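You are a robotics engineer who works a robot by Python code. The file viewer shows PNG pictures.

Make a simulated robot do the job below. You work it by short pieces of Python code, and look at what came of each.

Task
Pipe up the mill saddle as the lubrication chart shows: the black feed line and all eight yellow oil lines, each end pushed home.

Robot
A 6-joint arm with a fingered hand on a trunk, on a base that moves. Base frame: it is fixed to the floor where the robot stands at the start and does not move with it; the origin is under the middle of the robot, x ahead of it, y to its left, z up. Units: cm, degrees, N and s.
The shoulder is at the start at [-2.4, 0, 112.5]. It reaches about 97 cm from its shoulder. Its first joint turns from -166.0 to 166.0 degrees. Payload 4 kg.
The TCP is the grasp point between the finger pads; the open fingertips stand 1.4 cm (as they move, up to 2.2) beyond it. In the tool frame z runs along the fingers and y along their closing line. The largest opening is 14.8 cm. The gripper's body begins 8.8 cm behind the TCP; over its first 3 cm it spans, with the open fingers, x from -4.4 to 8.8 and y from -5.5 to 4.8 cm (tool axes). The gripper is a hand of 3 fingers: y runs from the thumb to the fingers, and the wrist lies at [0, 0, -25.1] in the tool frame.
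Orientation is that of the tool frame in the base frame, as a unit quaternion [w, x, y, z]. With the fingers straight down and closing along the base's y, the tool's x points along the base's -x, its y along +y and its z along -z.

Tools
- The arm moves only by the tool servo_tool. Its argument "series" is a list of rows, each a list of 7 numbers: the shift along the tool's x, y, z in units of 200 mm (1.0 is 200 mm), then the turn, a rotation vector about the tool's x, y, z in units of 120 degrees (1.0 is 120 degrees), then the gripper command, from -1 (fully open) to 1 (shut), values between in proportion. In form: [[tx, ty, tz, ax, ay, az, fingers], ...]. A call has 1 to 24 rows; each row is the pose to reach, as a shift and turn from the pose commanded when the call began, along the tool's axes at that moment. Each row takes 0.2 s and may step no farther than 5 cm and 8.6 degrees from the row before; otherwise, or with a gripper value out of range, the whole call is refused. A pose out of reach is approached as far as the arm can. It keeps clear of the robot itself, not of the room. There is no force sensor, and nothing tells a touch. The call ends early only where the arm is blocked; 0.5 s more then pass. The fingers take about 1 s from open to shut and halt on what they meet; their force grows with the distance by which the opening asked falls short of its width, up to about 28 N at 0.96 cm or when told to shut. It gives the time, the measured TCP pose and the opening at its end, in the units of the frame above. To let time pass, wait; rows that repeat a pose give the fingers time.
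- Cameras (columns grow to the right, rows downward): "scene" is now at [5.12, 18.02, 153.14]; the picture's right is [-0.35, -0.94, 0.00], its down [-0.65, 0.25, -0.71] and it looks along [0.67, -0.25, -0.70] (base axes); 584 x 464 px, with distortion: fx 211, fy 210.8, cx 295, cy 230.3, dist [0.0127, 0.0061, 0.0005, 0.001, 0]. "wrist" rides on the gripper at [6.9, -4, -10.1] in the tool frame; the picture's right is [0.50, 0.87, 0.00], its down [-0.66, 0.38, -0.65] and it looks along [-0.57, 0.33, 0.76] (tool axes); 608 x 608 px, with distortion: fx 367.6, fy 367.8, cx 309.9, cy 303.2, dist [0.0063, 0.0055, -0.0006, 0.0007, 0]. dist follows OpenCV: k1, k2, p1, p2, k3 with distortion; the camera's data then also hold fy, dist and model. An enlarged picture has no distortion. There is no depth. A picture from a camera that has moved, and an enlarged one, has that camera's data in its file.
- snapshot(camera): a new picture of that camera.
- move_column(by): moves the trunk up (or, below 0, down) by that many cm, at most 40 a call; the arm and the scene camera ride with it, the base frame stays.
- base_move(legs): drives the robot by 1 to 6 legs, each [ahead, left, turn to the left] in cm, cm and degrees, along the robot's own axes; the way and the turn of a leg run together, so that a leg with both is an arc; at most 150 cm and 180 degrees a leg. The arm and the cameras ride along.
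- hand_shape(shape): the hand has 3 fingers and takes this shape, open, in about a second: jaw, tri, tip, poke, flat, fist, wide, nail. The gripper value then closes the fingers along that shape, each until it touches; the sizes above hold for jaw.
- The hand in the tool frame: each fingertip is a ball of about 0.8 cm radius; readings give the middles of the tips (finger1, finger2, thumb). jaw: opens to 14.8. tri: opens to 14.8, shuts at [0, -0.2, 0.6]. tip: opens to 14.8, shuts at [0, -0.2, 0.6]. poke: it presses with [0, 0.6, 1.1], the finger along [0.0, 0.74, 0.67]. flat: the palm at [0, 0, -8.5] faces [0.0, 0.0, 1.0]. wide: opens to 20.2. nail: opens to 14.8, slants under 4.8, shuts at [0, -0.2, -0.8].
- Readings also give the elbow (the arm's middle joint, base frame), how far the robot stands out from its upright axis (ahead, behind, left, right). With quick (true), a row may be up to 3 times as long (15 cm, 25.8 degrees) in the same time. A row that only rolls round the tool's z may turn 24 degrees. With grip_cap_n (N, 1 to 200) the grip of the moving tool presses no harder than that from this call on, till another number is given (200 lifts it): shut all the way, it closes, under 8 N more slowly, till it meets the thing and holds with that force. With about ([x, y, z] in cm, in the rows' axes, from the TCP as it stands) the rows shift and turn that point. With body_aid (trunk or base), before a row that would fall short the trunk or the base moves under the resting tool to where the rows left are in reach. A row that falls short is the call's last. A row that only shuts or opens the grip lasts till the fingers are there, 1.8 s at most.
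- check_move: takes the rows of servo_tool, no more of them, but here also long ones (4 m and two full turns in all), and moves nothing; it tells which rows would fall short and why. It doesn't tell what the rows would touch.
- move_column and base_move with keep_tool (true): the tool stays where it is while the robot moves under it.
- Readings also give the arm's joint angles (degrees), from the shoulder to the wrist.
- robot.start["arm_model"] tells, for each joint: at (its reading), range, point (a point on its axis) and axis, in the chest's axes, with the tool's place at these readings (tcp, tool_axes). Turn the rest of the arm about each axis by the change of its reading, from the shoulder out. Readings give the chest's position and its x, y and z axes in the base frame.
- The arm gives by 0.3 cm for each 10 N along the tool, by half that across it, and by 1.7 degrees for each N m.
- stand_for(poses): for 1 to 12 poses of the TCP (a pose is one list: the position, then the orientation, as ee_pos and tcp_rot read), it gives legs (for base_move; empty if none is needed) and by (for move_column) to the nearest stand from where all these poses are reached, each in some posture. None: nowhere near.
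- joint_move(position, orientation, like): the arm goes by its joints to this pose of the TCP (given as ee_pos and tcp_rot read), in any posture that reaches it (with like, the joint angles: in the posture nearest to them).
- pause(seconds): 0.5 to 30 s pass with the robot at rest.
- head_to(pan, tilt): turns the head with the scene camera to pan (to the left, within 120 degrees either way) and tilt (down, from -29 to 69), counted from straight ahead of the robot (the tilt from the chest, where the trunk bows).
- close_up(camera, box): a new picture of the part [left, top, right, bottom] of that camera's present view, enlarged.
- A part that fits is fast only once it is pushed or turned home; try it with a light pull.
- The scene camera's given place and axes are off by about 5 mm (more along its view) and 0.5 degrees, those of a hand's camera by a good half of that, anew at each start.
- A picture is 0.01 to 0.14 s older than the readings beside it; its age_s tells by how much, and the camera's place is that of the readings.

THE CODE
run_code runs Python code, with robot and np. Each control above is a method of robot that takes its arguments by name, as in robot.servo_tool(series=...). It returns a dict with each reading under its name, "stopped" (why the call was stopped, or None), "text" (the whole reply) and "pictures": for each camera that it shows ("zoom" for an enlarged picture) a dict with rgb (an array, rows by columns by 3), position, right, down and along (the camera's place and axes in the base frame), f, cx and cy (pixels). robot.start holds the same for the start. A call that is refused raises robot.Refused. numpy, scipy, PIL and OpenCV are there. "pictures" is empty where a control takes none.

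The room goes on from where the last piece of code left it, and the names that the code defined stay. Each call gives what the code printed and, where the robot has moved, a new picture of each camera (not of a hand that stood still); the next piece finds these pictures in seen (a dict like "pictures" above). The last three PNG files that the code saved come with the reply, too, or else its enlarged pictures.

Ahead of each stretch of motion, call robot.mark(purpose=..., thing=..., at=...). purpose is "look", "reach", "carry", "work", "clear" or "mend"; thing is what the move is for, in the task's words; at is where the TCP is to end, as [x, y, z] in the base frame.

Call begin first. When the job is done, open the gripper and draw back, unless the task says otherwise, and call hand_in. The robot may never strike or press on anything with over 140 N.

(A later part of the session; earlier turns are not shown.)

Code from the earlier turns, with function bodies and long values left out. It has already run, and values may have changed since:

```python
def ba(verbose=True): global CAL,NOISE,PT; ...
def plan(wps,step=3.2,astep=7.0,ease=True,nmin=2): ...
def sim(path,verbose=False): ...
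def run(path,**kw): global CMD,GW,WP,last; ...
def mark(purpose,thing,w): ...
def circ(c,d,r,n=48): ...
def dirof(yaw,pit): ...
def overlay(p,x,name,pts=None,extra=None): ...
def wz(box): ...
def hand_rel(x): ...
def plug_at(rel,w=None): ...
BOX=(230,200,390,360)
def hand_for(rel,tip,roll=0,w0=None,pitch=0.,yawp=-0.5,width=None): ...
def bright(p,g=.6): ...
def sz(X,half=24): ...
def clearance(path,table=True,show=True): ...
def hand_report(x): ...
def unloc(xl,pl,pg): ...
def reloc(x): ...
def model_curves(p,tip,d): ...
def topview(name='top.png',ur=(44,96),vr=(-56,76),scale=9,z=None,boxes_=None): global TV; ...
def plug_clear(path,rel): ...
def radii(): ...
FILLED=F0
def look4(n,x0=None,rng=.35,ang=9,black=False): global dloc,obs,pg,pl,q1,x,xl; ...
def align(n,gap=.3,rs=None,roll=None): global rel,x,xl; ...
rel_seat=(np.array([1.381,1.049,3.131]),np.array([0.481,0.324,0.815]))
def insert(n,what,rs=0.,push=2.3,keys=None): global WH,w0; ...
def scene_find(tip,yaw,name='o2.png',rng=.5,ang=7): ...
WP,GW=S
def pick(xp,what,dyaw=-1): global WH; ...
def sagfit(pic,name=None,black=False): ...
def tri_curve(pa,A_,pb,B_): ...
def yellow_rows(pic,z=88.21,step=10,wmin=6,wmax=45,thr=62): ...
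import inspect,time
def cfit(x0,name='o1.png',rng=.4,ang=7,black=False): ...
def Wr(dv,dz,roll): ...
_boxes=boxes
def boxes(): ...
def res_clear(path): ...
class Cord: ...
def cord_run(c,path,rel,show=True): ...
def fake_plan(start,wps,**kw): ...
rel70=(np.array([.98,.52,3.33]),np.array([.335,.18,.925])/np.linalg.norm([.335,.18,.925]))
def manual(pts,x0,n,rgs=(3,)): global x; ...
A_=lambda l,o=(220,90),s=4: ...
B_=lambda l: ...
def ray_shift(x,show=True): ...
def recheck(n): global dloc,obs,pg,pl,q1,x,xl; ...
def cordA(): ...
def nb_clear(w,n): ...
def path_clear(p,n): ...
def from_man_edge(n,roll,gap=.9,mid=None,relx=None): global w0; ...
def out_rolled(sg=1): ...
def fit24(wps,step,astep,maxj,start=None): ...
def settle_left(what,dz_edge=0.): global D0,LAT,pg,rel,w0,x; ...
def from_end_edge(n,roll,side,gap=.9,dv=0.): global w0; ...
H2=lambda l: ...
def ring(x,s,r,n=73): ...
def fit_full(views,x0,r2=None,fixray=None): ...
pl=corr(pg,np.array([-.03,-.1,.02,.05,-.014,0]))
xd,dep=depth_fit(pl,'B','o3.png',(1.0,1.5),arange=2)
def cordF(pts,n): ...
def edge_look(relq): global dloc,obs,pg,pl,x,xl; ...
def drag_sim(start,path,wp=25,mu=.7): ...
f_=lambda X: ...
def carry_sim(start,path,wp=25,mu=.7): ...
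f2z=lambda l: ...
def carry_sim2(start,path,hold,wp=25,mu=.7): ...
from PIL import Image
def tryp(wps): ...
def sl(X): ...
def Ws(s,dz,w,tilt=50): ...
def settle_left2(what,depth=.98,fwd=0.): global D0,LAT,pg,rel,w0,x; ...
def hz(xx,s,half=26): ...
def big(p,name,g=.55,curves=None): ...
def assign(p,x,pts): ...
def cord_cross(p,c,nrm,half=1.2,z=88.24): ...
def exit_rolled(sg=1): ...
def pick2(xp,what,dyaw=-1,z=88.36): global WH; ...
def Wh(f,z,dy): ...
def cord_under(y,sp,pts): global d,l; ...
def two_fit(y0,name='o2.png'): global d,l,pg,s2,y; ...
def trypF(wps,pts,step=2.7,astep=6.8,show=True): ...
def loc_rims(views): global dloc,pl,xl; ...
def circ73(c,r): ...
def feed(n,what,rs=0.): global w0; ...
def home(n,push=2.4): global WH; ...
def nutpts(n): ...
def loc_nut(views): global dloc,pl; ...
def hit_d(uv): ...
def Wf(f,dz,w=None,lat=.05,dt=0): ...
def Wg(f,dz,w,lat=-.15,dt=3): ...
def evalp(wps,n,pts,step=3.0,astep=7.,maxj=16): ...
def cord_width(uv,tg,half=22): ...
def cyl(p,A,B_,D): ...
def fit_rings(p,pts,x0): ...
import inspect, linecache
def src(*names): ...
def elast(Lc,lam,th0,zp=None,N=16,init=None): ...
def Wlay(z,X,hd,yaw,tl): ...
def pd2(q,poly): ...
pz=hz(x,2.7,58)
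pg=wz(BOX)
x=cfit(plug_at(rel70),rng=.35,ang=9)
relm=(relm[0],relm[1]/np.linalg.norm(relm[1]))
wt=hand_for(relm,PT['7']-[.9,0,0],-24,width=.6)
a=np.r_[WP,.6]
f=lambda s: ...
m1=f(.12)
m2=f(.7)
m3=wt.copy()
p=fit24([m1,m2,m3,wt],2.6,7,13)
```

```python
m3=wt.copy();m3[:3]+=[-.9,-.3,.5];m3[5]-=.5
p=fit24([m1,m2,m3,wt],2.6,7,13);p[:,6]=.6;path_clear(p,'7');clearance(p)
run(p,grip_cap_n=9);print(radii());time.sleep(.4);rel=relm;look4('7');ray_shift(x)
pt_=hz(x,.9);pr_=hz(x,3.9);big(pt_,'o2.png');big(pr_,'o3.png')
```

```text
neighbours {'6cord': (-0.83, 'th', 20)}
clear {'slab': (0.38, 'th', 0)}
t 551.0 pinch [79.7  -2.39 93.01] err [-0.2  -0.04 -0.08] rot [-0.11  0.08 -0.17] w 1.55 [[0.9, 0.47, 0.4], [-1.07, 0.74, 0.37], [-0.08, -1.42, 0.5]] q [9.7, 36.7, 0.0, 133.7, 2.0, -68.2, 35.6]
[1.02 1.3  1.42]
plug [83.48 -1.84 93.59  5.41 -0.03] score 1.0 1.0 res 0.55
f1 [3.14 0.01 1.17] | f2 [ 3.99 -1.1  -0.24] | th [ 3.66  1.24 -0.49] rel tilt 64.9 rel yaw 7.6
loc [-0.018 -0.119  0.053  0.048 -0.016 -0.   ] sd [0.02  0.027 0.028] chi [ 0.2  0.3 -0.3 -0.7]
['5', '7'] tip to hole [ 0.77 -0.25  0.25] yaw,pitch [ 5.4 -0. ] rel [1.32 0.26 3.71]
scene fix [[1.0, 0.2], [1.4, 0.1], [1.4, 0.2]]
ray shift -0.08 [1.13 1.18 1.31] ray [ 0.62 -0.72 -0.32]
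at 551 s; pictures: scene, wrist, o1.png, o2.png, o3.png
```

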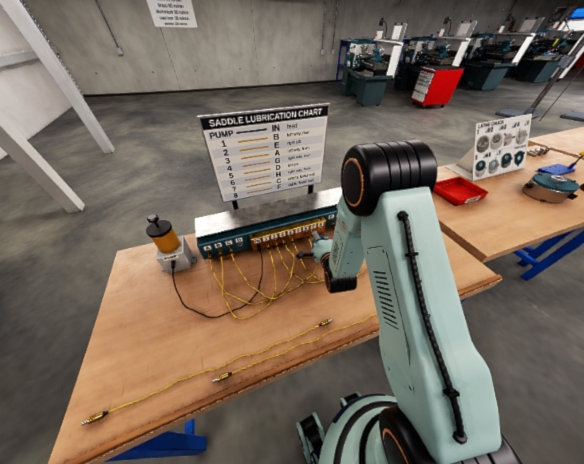

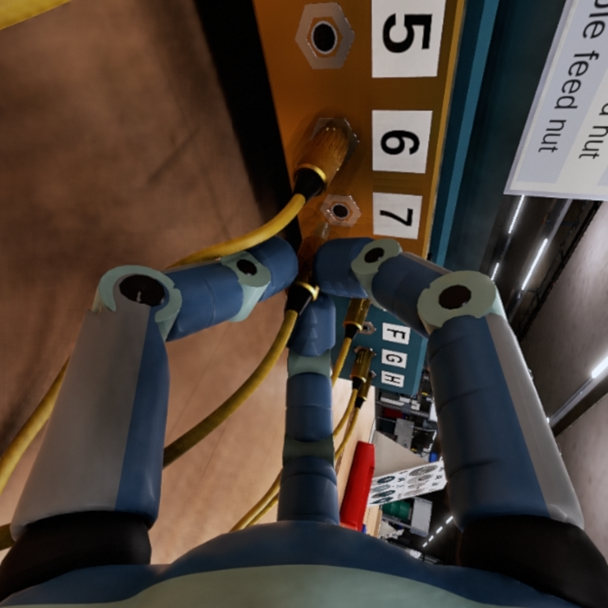

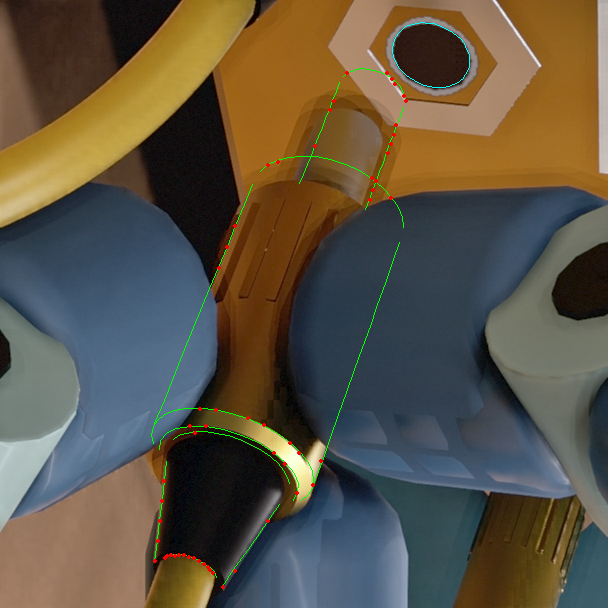

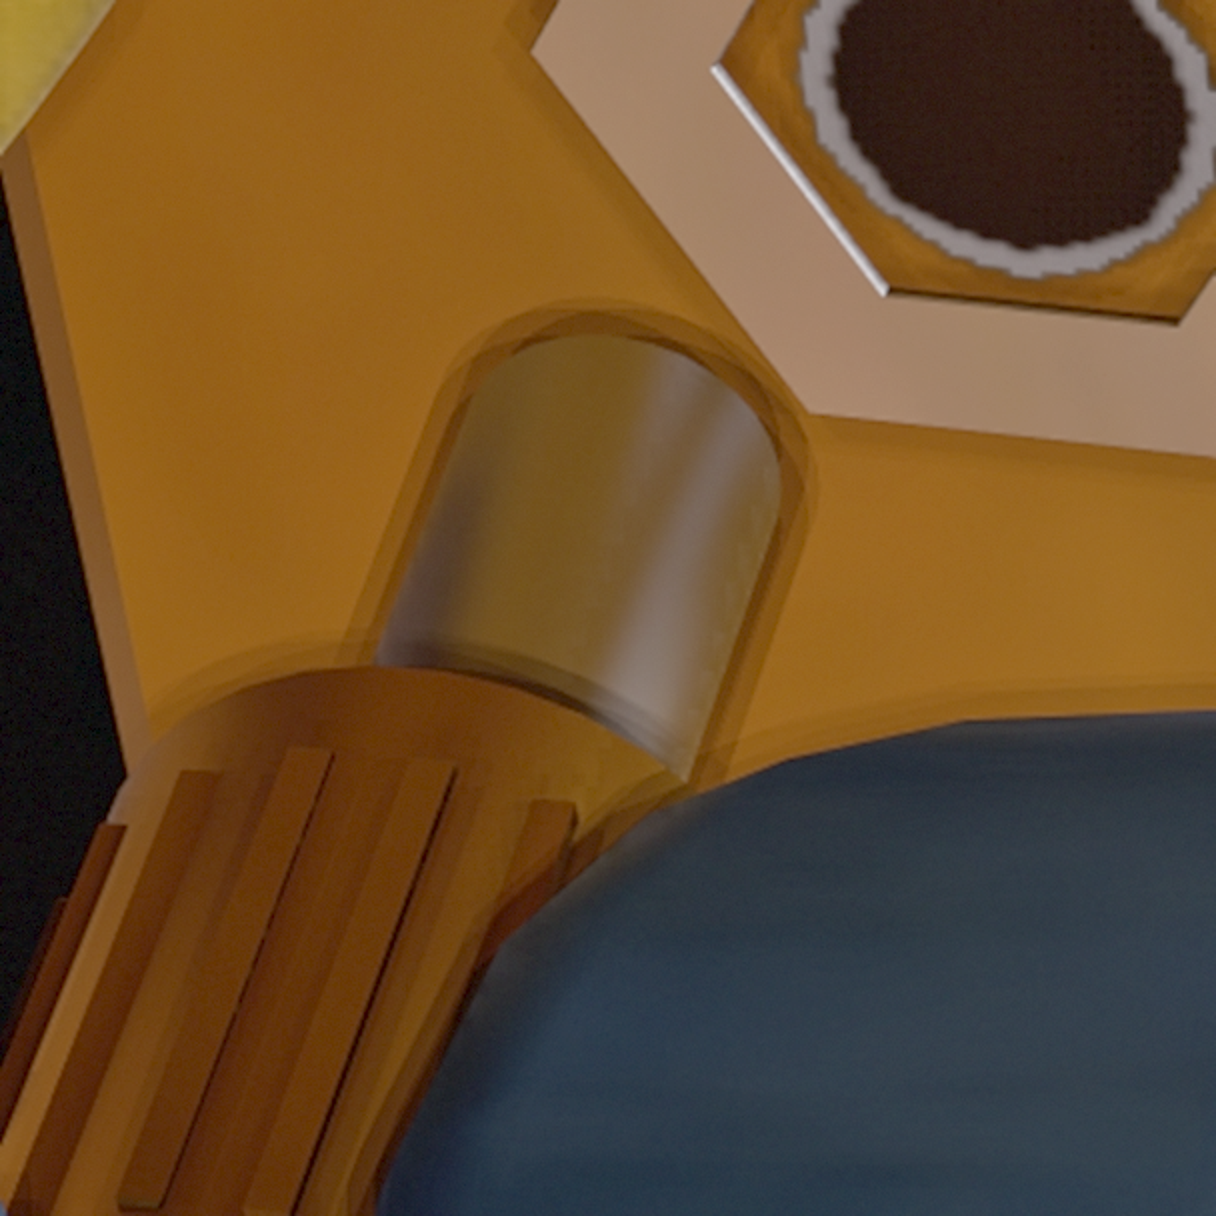

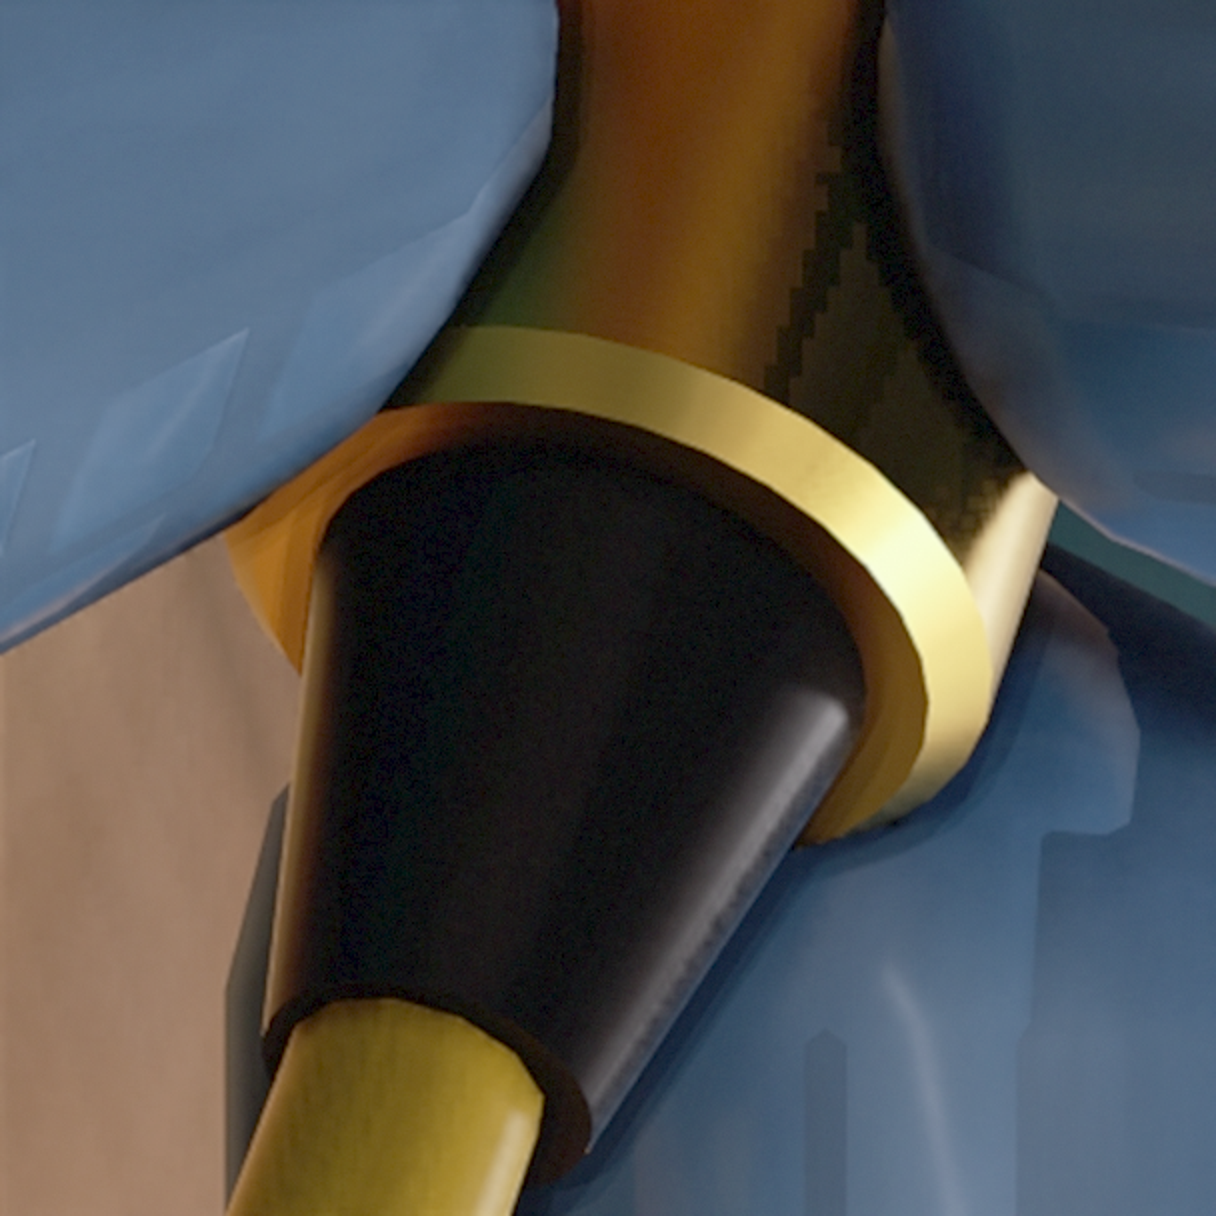

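```python
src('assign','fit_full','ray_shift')
vt=assign(pt_,x,[('end',[(490,368),(530,346),(590,334),(660,345),(720,380),(765,430)]),('front',[(175,725),(240,692),(310,672),(385,665),(470,674),(550,698),(620,735),(680,775)]),('body',[(125,782),(110,815)])])
vr=assign(pr_,x,[('ch1',[(450,326),(520,326),(600,339),(690,362),(780,403),(860,458),(925,525),(970,595),(990,660),(988,720),(965,768),(930,798),(232,560),(255,620),(295,672)]),
 ('ch2',[(390,408),(450,402),(520,403),(600,416),(680,443),(760,483),(835,540),(890,605),(922,670),(927,725),(910,775),(875,813),(830,838)]),
 ('body',[(1055,510),(1030,590),(1000,680)]),('boot',[(840,772),(720,960),(600,1135)]),('boot',[(315,570),(293,760),(270,980)])])
xm=fit_full([(pt_,vt),(pr_,vr)],x);hand_report(xm);x_auto=x.copy();x=xm[:5];ray_shift(x)
xl=reloc(x);print('tip to hole',(PT['7']-xl[:3]).round(2),xl[3:].round(1),hand_rel(x))
overlay(bright(pl),xl,'o1.png',extra=[circ(PT['7'],np.array([1.,0,0]),.345)])
```

```text
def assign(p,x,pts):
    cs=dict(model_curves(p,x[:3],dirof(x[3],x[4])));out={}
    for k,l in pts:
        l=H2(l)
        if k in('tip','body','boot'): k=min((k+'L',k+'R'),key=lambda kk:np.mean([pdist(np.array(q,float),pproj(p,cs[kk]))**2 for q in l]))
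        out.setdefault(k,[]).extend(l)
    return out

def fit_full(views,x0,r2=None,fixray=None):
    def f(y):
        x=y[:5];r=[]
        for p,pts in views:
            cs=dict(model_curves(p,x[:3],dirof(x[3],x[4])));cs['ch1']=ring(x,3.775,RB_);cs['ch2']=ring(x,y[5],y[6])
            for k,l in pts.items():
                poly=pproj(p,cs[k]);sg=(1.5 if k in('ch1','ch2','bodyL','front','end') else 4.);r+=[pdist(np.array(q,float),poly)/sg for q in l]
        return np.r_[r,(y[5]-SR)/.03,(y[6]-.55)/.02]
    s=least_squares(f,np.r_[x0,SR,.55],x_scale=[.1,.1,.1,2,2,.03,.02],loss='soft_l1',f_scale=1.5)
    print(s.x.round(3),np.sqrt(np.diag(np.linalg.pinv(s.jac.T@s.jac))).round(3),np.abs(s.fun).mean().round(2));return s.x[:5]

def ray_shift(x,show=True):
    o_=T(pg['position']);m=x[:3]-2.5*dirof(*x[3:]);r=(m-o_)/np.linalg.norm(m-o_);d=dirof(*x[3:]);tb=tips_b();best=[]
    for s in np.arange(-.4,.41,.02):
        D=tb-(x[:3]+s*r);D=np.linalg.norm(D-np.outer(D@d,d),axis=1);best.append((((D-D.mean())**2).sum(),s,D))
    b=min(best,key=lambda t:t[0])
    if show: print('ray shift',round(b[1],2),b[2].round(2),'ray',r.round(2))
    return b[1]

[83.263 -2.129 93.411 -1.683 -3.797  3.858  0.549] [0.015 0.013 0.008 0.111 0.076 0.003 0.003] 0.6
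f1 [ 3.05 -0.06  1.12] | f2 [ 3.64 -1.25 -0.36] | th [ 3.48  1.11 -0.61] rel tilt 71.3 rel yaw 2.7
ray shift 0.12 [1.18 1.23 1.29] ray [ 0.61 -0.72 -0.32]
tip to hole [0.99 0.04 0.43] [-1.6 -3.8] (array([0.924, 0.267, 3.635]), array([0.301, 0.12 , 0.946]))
at 551 s; pictures: o1.png
```

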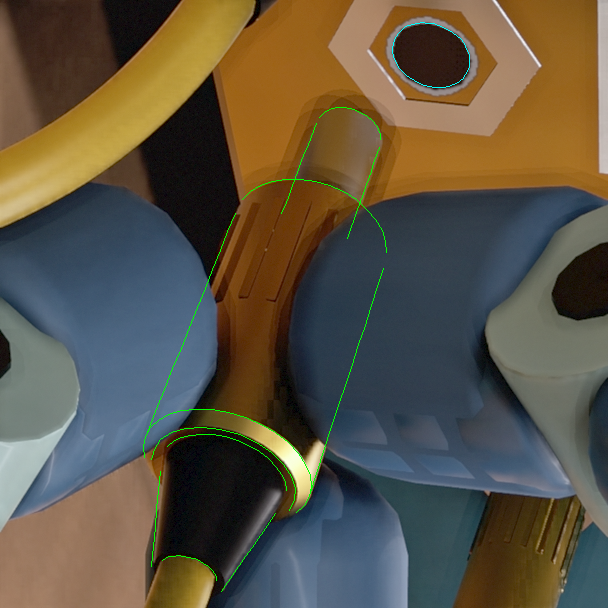

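```python
mark('carry','yellow line 7-C: line up with port 7',WP+[.65,.04,.25,0,0,0]);align('7',gap=.3,rs=0.);recheck('7')
pt_=hz(x,.5);pr_=hz(x,3.9);big(pt_,'o2.png',curves=[c for k,c in model_curves(pt_,x[:3],dirof(*x[3:])).items()]);big(pr_,'o3.png',curves=[c for k,c in model_curves(pr_,x[:3],dirof(*x[3:])).items()])
```

```text
[ 80.63  -2.39  93.29  -3.36  72.56 -24.     0.6 ]
clear {'plug6': (1.13, 'th', 1)}
t 552.5 pinch [80.65 -2.31 93.3 ] err [0.02 0.08 0.01] rot [ 0.05 -0.27  0.02] w 1.56 [[0.9, 0.47, 0.4], [-1.07, 0.74, 0.37], [-0.08, -1.42, 0.5]] q [10.4, 39.2, 0.0, 132.5, -0.2, -73.5, 36.4]
5 [0.   0.03 0.06] 0.345 0.009 True | 7 [ 0.   -0.03  0.06] 0.555 0.1 False | 
loc [-0.052  0.021  0.013 -0.008 -0.013 -0.009] sd [0.02  0.042 0.059] chi [-0.1  0. ]
tip to hole [ 0.26 -0.04 -0.11] [-0.4  0.3]
at 552 s; pictures: scene, wrist, o1.png, o2.png, o3.png
```

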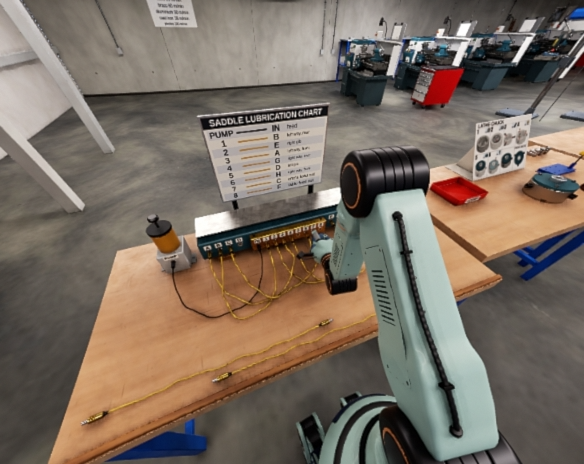

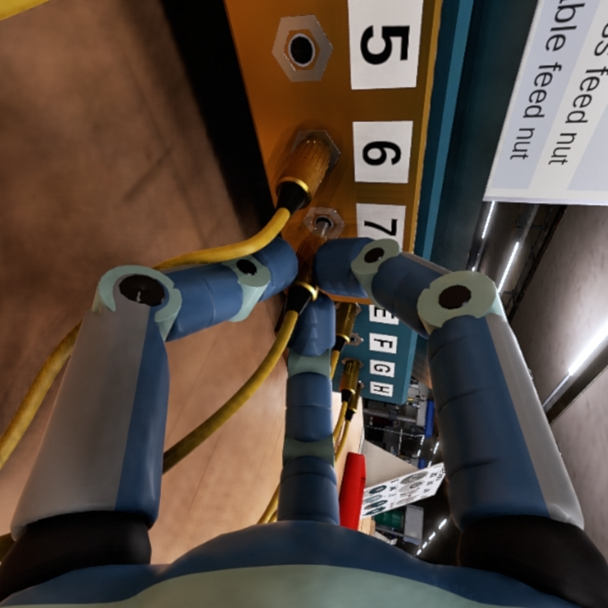

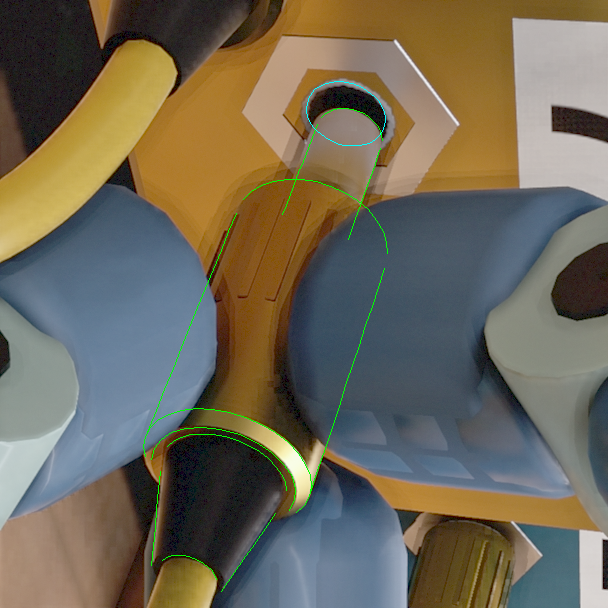

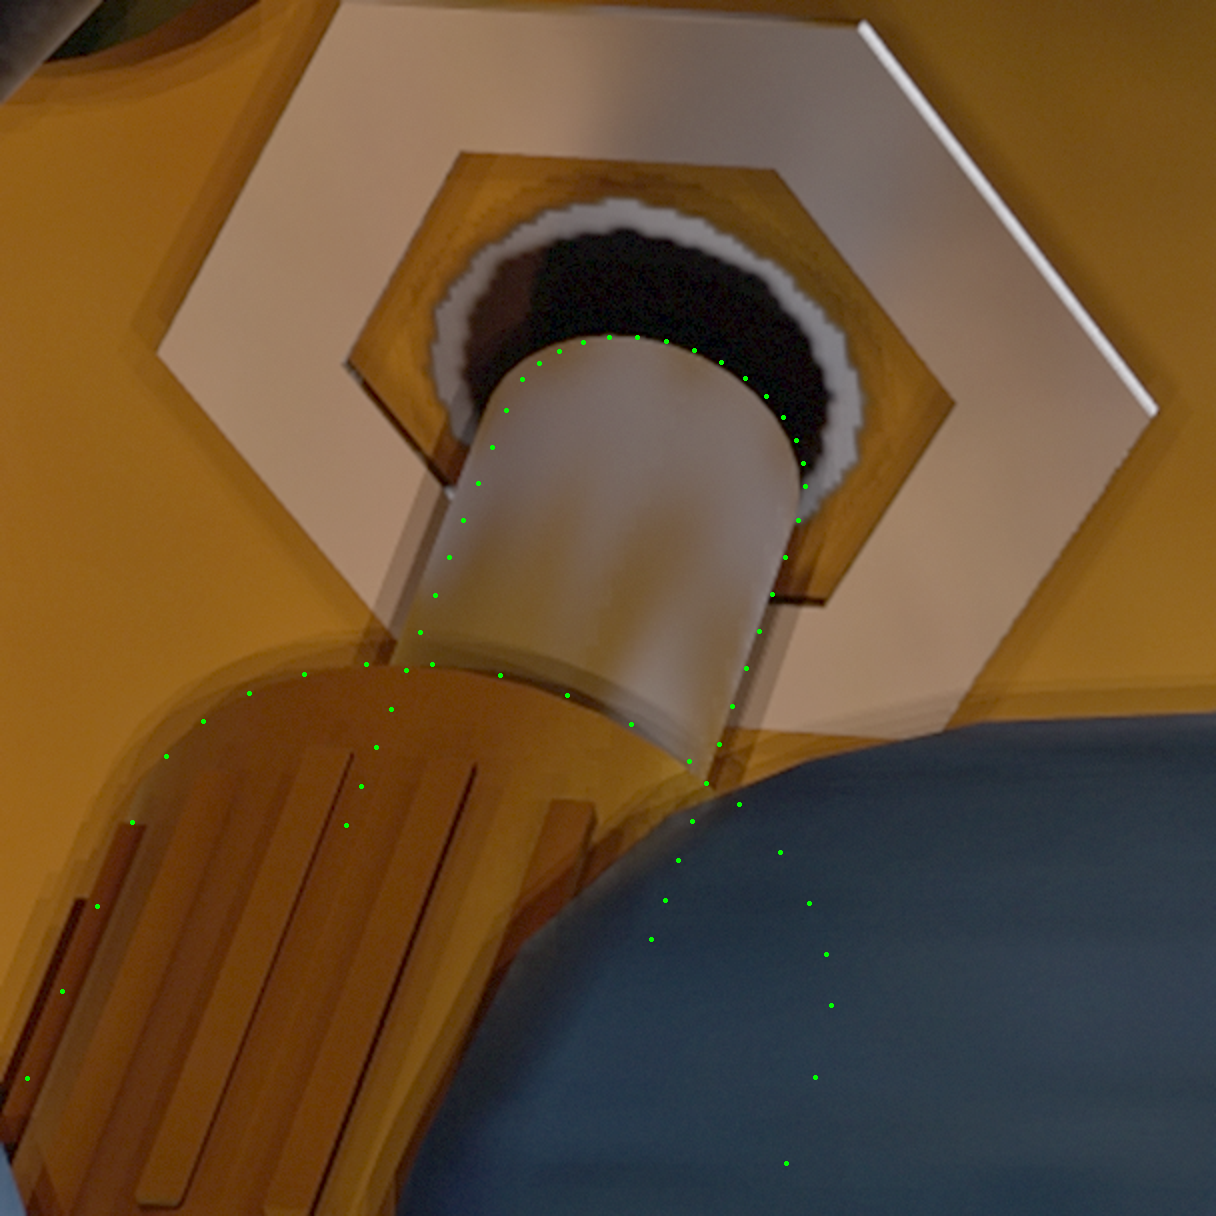

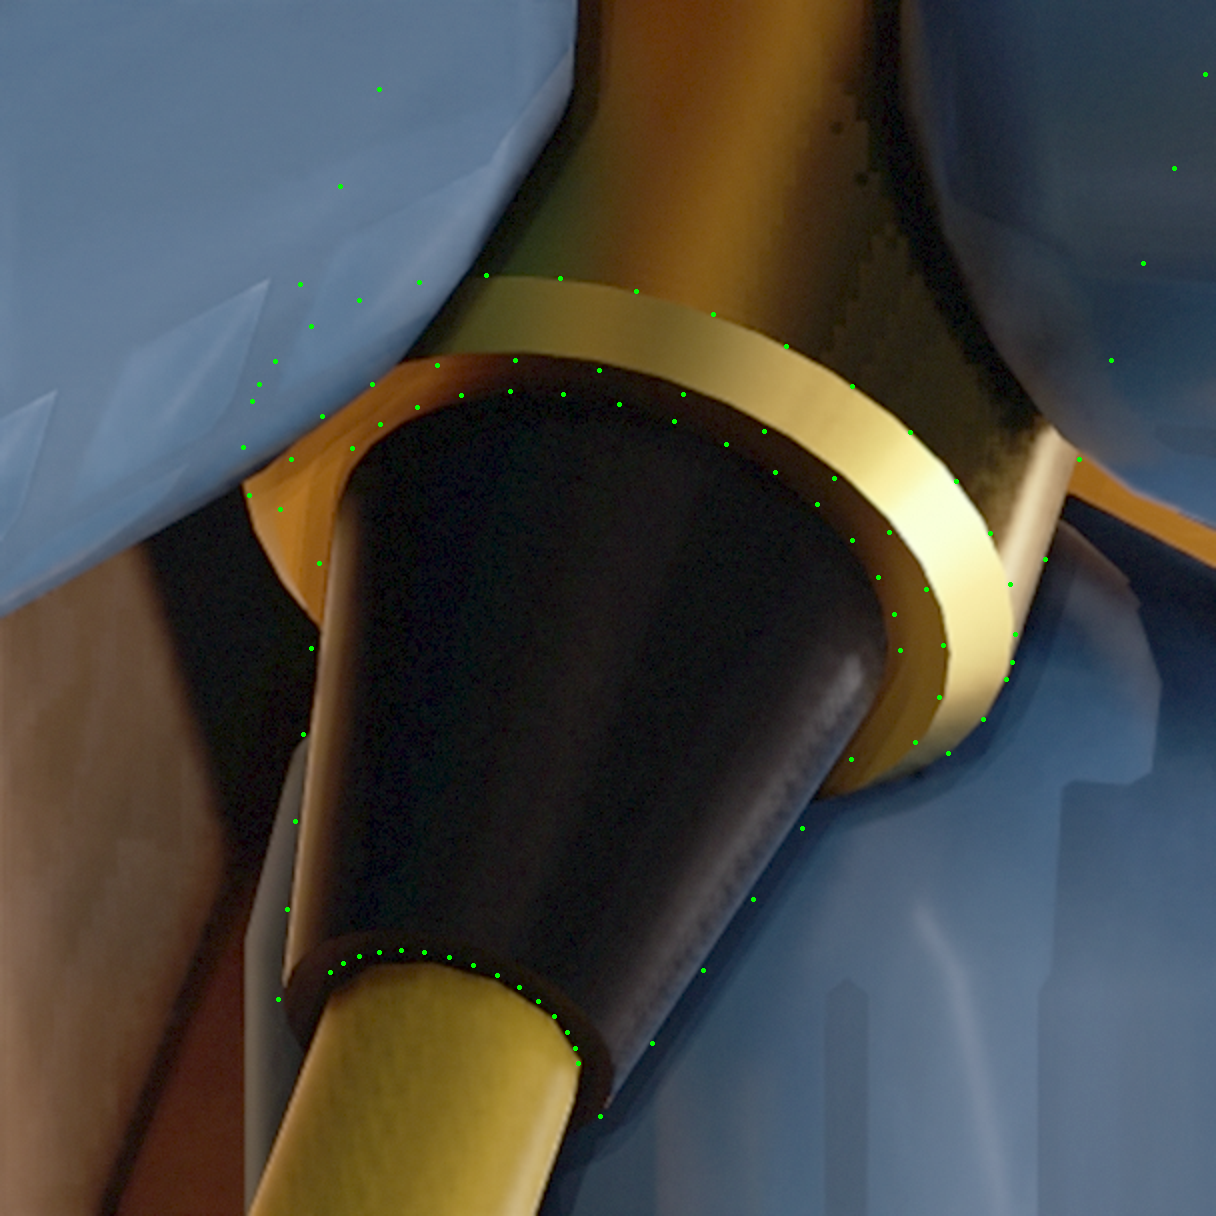

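```python
print(insert('7','yellow line 7-C',rs=0.03,push=2.3),dep)
```

```text
t 553.6 pinch [81.4  -2.57 93.22] err [-0.06 -0.16  0.03] rot [ 0.01 -0.18  0.09] w 1.57 [[0.75, 0.52, 0.21], [-1.1, 0.65, 0.39], [-0.02, -1.3, 0.51]] q [10.4, 39.5, 0.0, 131.1, -0.2, -72.4, 36.4]
loc [-0.095 -0.033 -0.026  0.012 -0.023 -0.015] sd [0.019 0.042 0.059] chi [-0.2 -0.1]
7 depth 0.4 yaw,pitch [3.3 1.7] off [0.01 0.02] score 0.49
f1 [ 3.1  -0.16  1.13] | f2 [ 3.58 -1.16 -0.37] | th [ 3.29  1.05 -0.45] rel tilt 68.6 rel yaw 4.9
cam [73.07  8.02 97.68]
t 554.9 pinch [82.42 -2.41 93.37] err [-0.74  0.1   0.3 ] rot [-0.   -0.16  0.25] w 1.53 [[0.71, 0.39, 0.17], [-0.97, 0.75, 0.34], [-0.03, -1.33, 0.46]] q [10.1, 39.7, 0.0, 129.0, 0.0, -70.4, 36.3]
loc [-0.128 -0.054 -0.043  0.018 -0.03  -0.017] sd [0.019 0.039 0.06 ] chi [-0.2 -0.1]
7 depth 1.22 yaw,pitch [ 1.  -0.5] off [0.   0.02] score 0.47
f1 [ 3.02 -0.    1.09] | f2 [ 3.33 -1.14 -0.17] | th [ 3.15  1.13 -0.43] rel tilt 71.7 rel yaw 3.6
cam [74.12  8.12 97.84]
t 555.8 pinch [82.26 -2.42 93.35] err [ 0.3  -0.01  0.16] rot [-0.08 -0.21  0.2 ] w 1.42 [[0.71, 0.43, 0.34], [-0.93, 0.69, 0.39], [0.03, -1.3, 0.52]] q [10.2, 39.5, 0.0, 129.8, -0.1, -71.2, 36.4]
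loc [-0.081 -0.022 -0.02   0.008 -0.019 -0.011] sd [0.019 0.04  0.06 ] chi [-0.2 -0. ]
7 depth 1.2 yaw,pitch [1.9 0.1] off [0.   0.02] score 0.51
f1 [ 2.97 -0.09  1.09] | f2 [ 3.43 -1.1  -0.15] | th [ 3.2   1.09 -0.35] rel tilt 70.8 rel yaw 4.2
cam [73.94  8.1  97.84]
True 1.20275172276975
at 556 s; pictures: scene, wrist, o1.png, o2.png, o3.png
```

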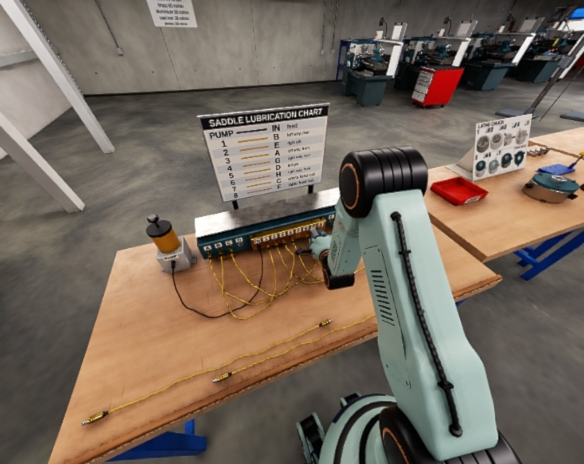

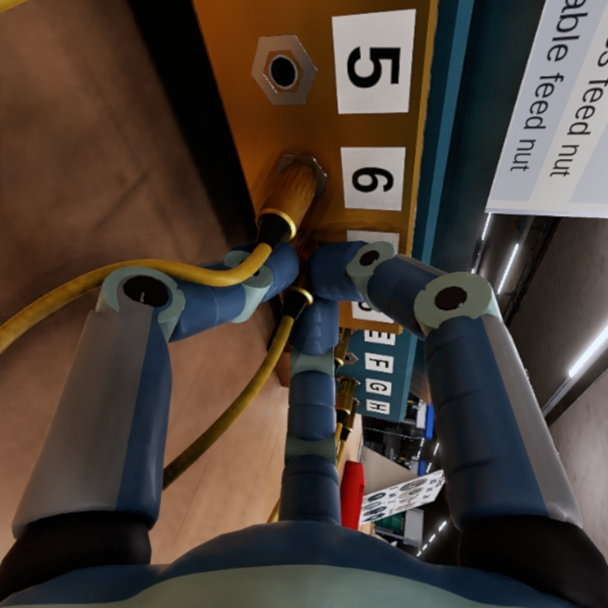

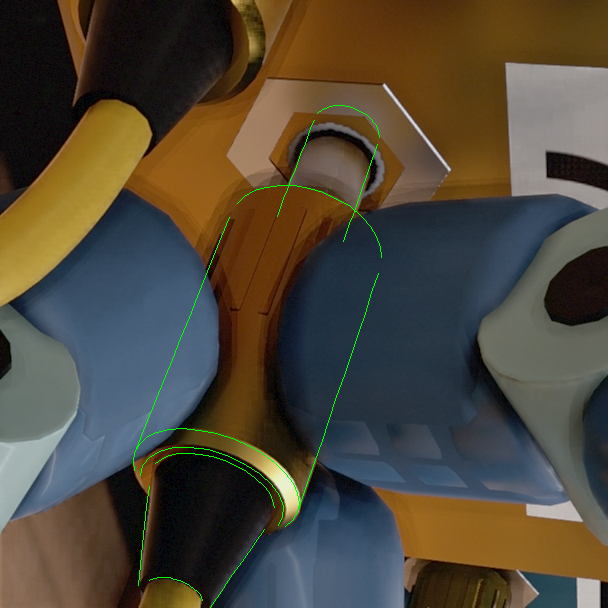

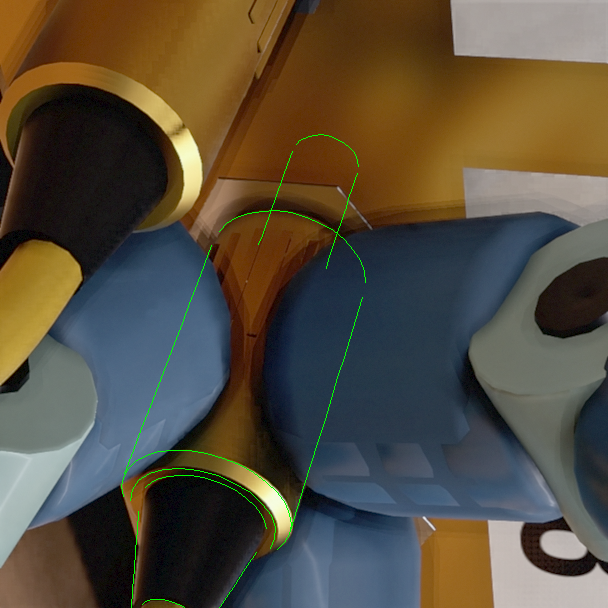

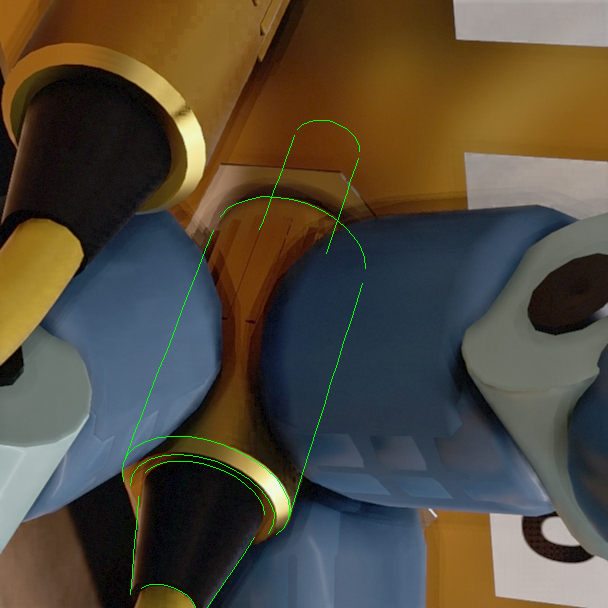

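```python
x7=unloc(xd,pl,pg);x6=unloc(np.r_[PT['6']+[1.3,0,0],-.5,0],pl,pg)
p7=hz(x7,2.7,45);big(p7,'o1.png',.5);p6=hz(x6,2.7,58);big(p6,'o2.png',.5)
s7=sz(PT['7']+[-1.5,1.6,0],8);Image.fromarray(bright(s7,.7)['rgb']).resize((1168,928),Image.BICUBIC).save('o3.png')
```

```text
at 556 s; pictures: o1.png, o2.png, o3.png
```

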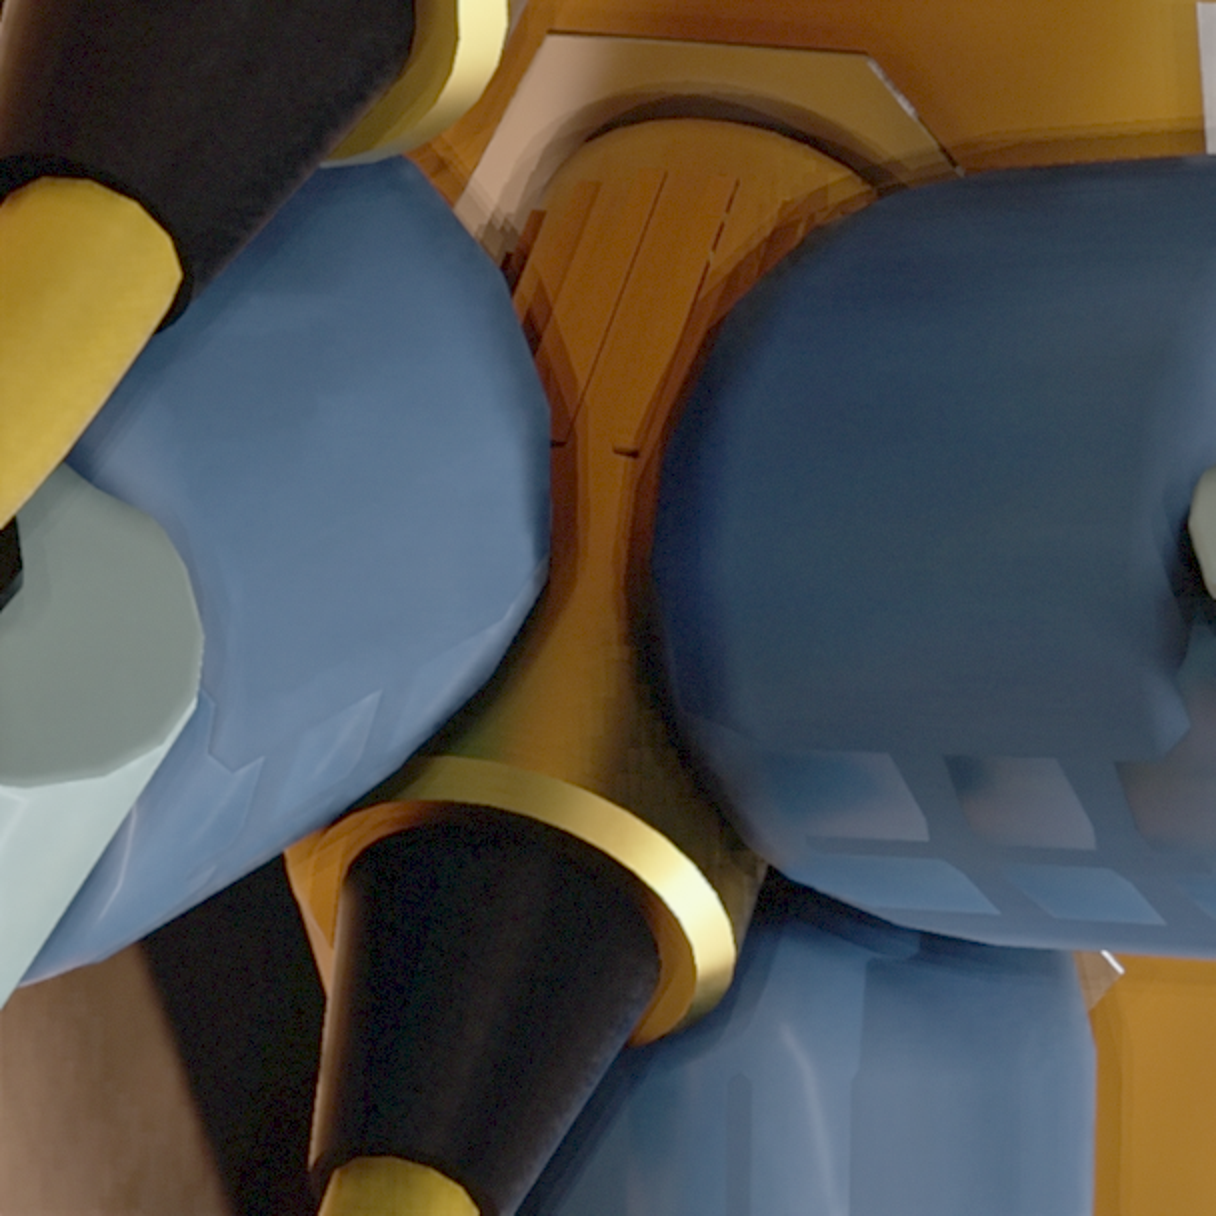

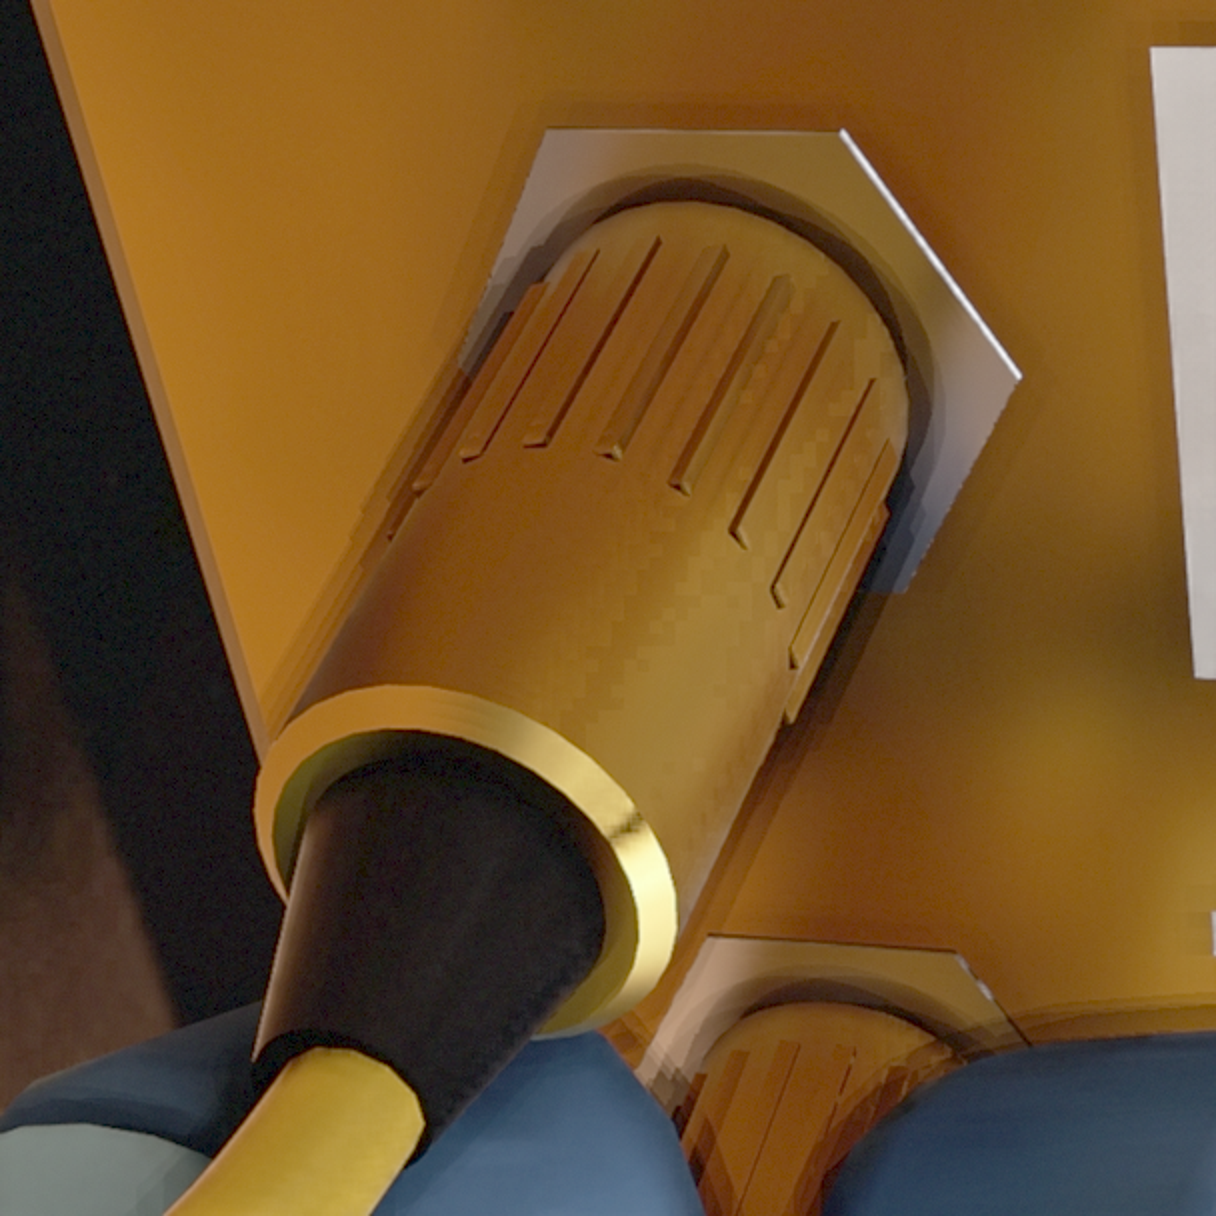

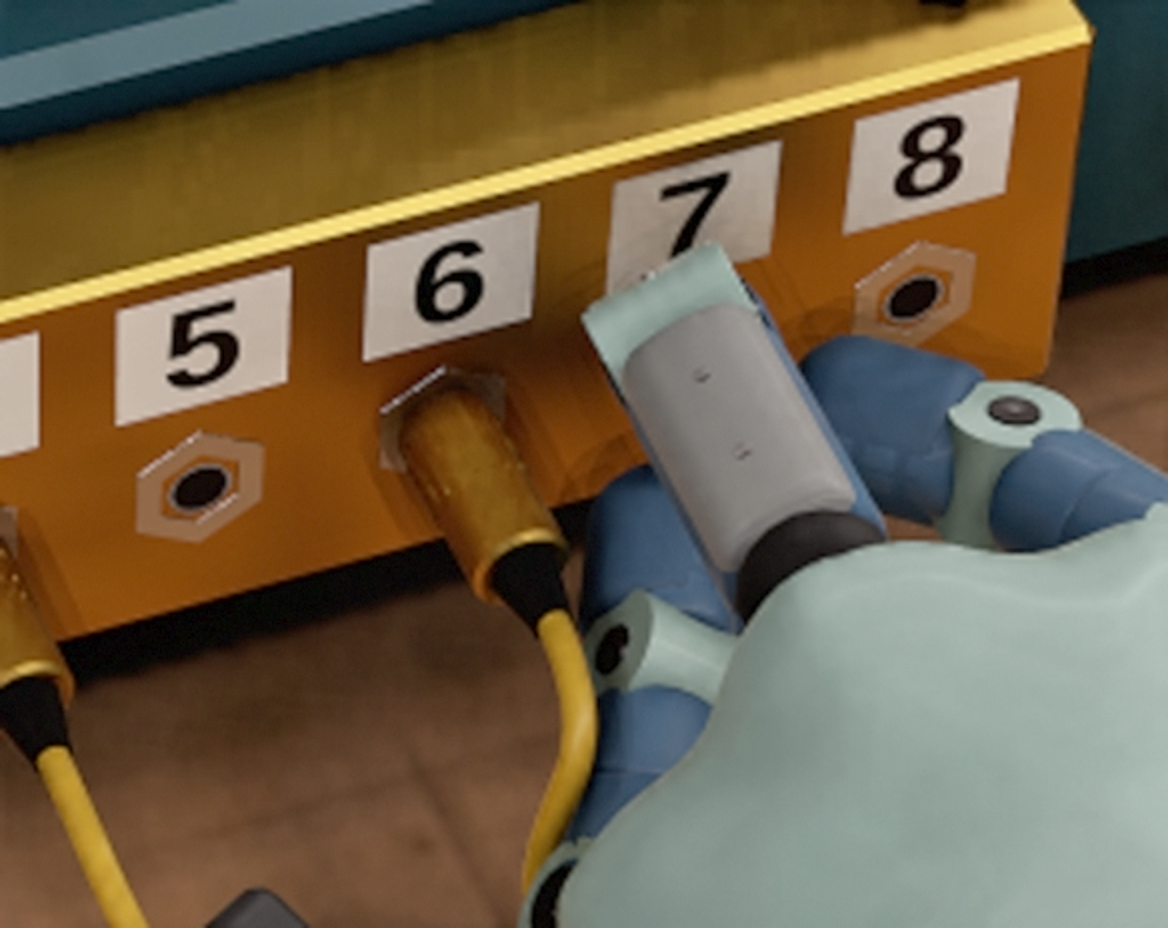

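```python
FILLED.add('7')
x7l=scene_find((52,68.9),90,name='o1.png');x8l=scene_find((48.9,41.5),90,name=None)
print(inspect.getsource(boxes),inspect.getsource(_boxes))
sr=sz(np.array([47,64,88.5]),16);Image.fromarray(bright(sr,.8)['rgb']).resize((1168,928),Image.BICUBIC).save('o2.png')
for nm,w in(('7l',[52,65.6,88.5,90,44,0,1]),('7l rail',[46.7,65,89.4,90,44,20,1]),('7r',[51.8,9.1,88.5,-90,44,0,1]),('7r rail',[46.7,9.1,89.4,-90,44,-20,1]),('7r rail',[46.7,3,89.4,-90,44,-20,1]),
  ('8l',[50.5,38.2,88.5,90,44,0,1]),('8l rail',[46.7,38.2,89.4,90,44,20,1]),('8r',[50,-18,88.5,-90,44,0,1]),('8r rail',[46.7,-18,89.4,-90,44,-20,1])):
    p_=plan([[70,w[1]*.5,102,w[3]*.5,48,0,2],w],step=4);print(nm,sim(p_))
topview('top.png',ur=(40,92),vr=(-32,78),scale=10.5,z=88.2)
```

```text
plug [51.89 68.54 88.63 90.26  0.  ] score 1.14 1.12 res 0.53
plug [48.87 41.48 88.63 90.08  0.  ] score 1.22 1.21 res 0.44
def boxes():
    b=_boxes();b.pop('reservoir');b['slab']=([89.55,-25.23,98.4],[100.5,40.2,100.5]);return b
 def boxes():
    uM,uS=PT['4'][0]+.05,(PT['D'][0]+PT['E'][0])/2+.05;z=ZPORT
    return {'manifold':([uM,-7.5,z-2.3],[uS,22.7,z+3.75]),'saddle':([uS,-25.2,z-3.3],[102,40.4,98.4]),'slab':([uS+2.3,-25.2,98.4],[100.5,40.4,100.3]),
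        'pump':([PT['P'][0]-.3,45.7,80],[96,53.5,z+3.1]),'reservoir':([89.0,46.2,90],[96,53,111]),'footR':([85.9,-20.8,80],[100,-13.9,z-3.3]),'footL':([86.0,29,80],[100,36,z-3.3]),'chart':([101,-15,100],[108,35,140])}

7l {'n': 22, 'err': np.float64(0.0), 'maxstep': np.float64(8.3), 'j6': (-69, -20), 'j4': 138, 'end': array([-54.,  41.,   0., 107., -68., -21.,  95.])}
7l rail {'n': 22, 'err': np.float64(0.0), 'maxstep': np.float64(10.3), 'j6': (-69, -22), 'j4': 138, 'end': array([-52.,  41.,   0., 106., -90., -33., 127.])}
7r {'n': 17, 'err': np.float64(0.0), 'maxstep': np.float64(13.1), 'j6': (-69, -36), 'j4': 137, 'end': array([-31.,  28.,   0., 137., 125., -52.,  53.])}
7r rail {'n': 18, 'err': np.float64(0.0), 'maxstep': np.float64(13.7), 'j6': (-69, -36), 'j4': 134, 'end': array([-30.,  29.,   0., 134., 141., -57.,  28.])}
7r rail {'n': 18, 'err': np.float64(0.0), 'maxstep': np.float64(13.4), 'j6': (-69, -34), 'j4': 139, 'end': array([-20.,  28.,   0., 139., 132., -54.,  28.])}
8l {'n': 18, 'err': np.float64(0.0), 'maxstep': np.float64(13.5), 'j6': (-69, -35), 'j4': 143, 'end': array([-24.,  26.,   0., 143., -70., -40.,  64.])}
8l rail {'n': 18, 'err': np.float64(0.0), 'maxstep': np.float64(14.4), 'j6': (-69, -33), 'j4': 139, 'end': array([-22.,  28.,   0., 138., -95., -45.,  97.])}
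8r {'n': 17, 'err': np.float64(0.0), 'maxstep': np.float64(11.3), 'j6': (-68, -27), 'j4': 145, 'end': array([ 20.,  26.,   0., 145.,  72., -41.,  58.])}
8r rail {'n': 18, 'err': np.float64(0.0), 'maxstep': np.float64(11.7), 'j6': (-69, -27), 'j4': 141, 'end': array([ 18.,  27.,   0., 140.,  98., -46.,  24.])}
at 556 s; pictures: o1.png, o2.png, top.png
```

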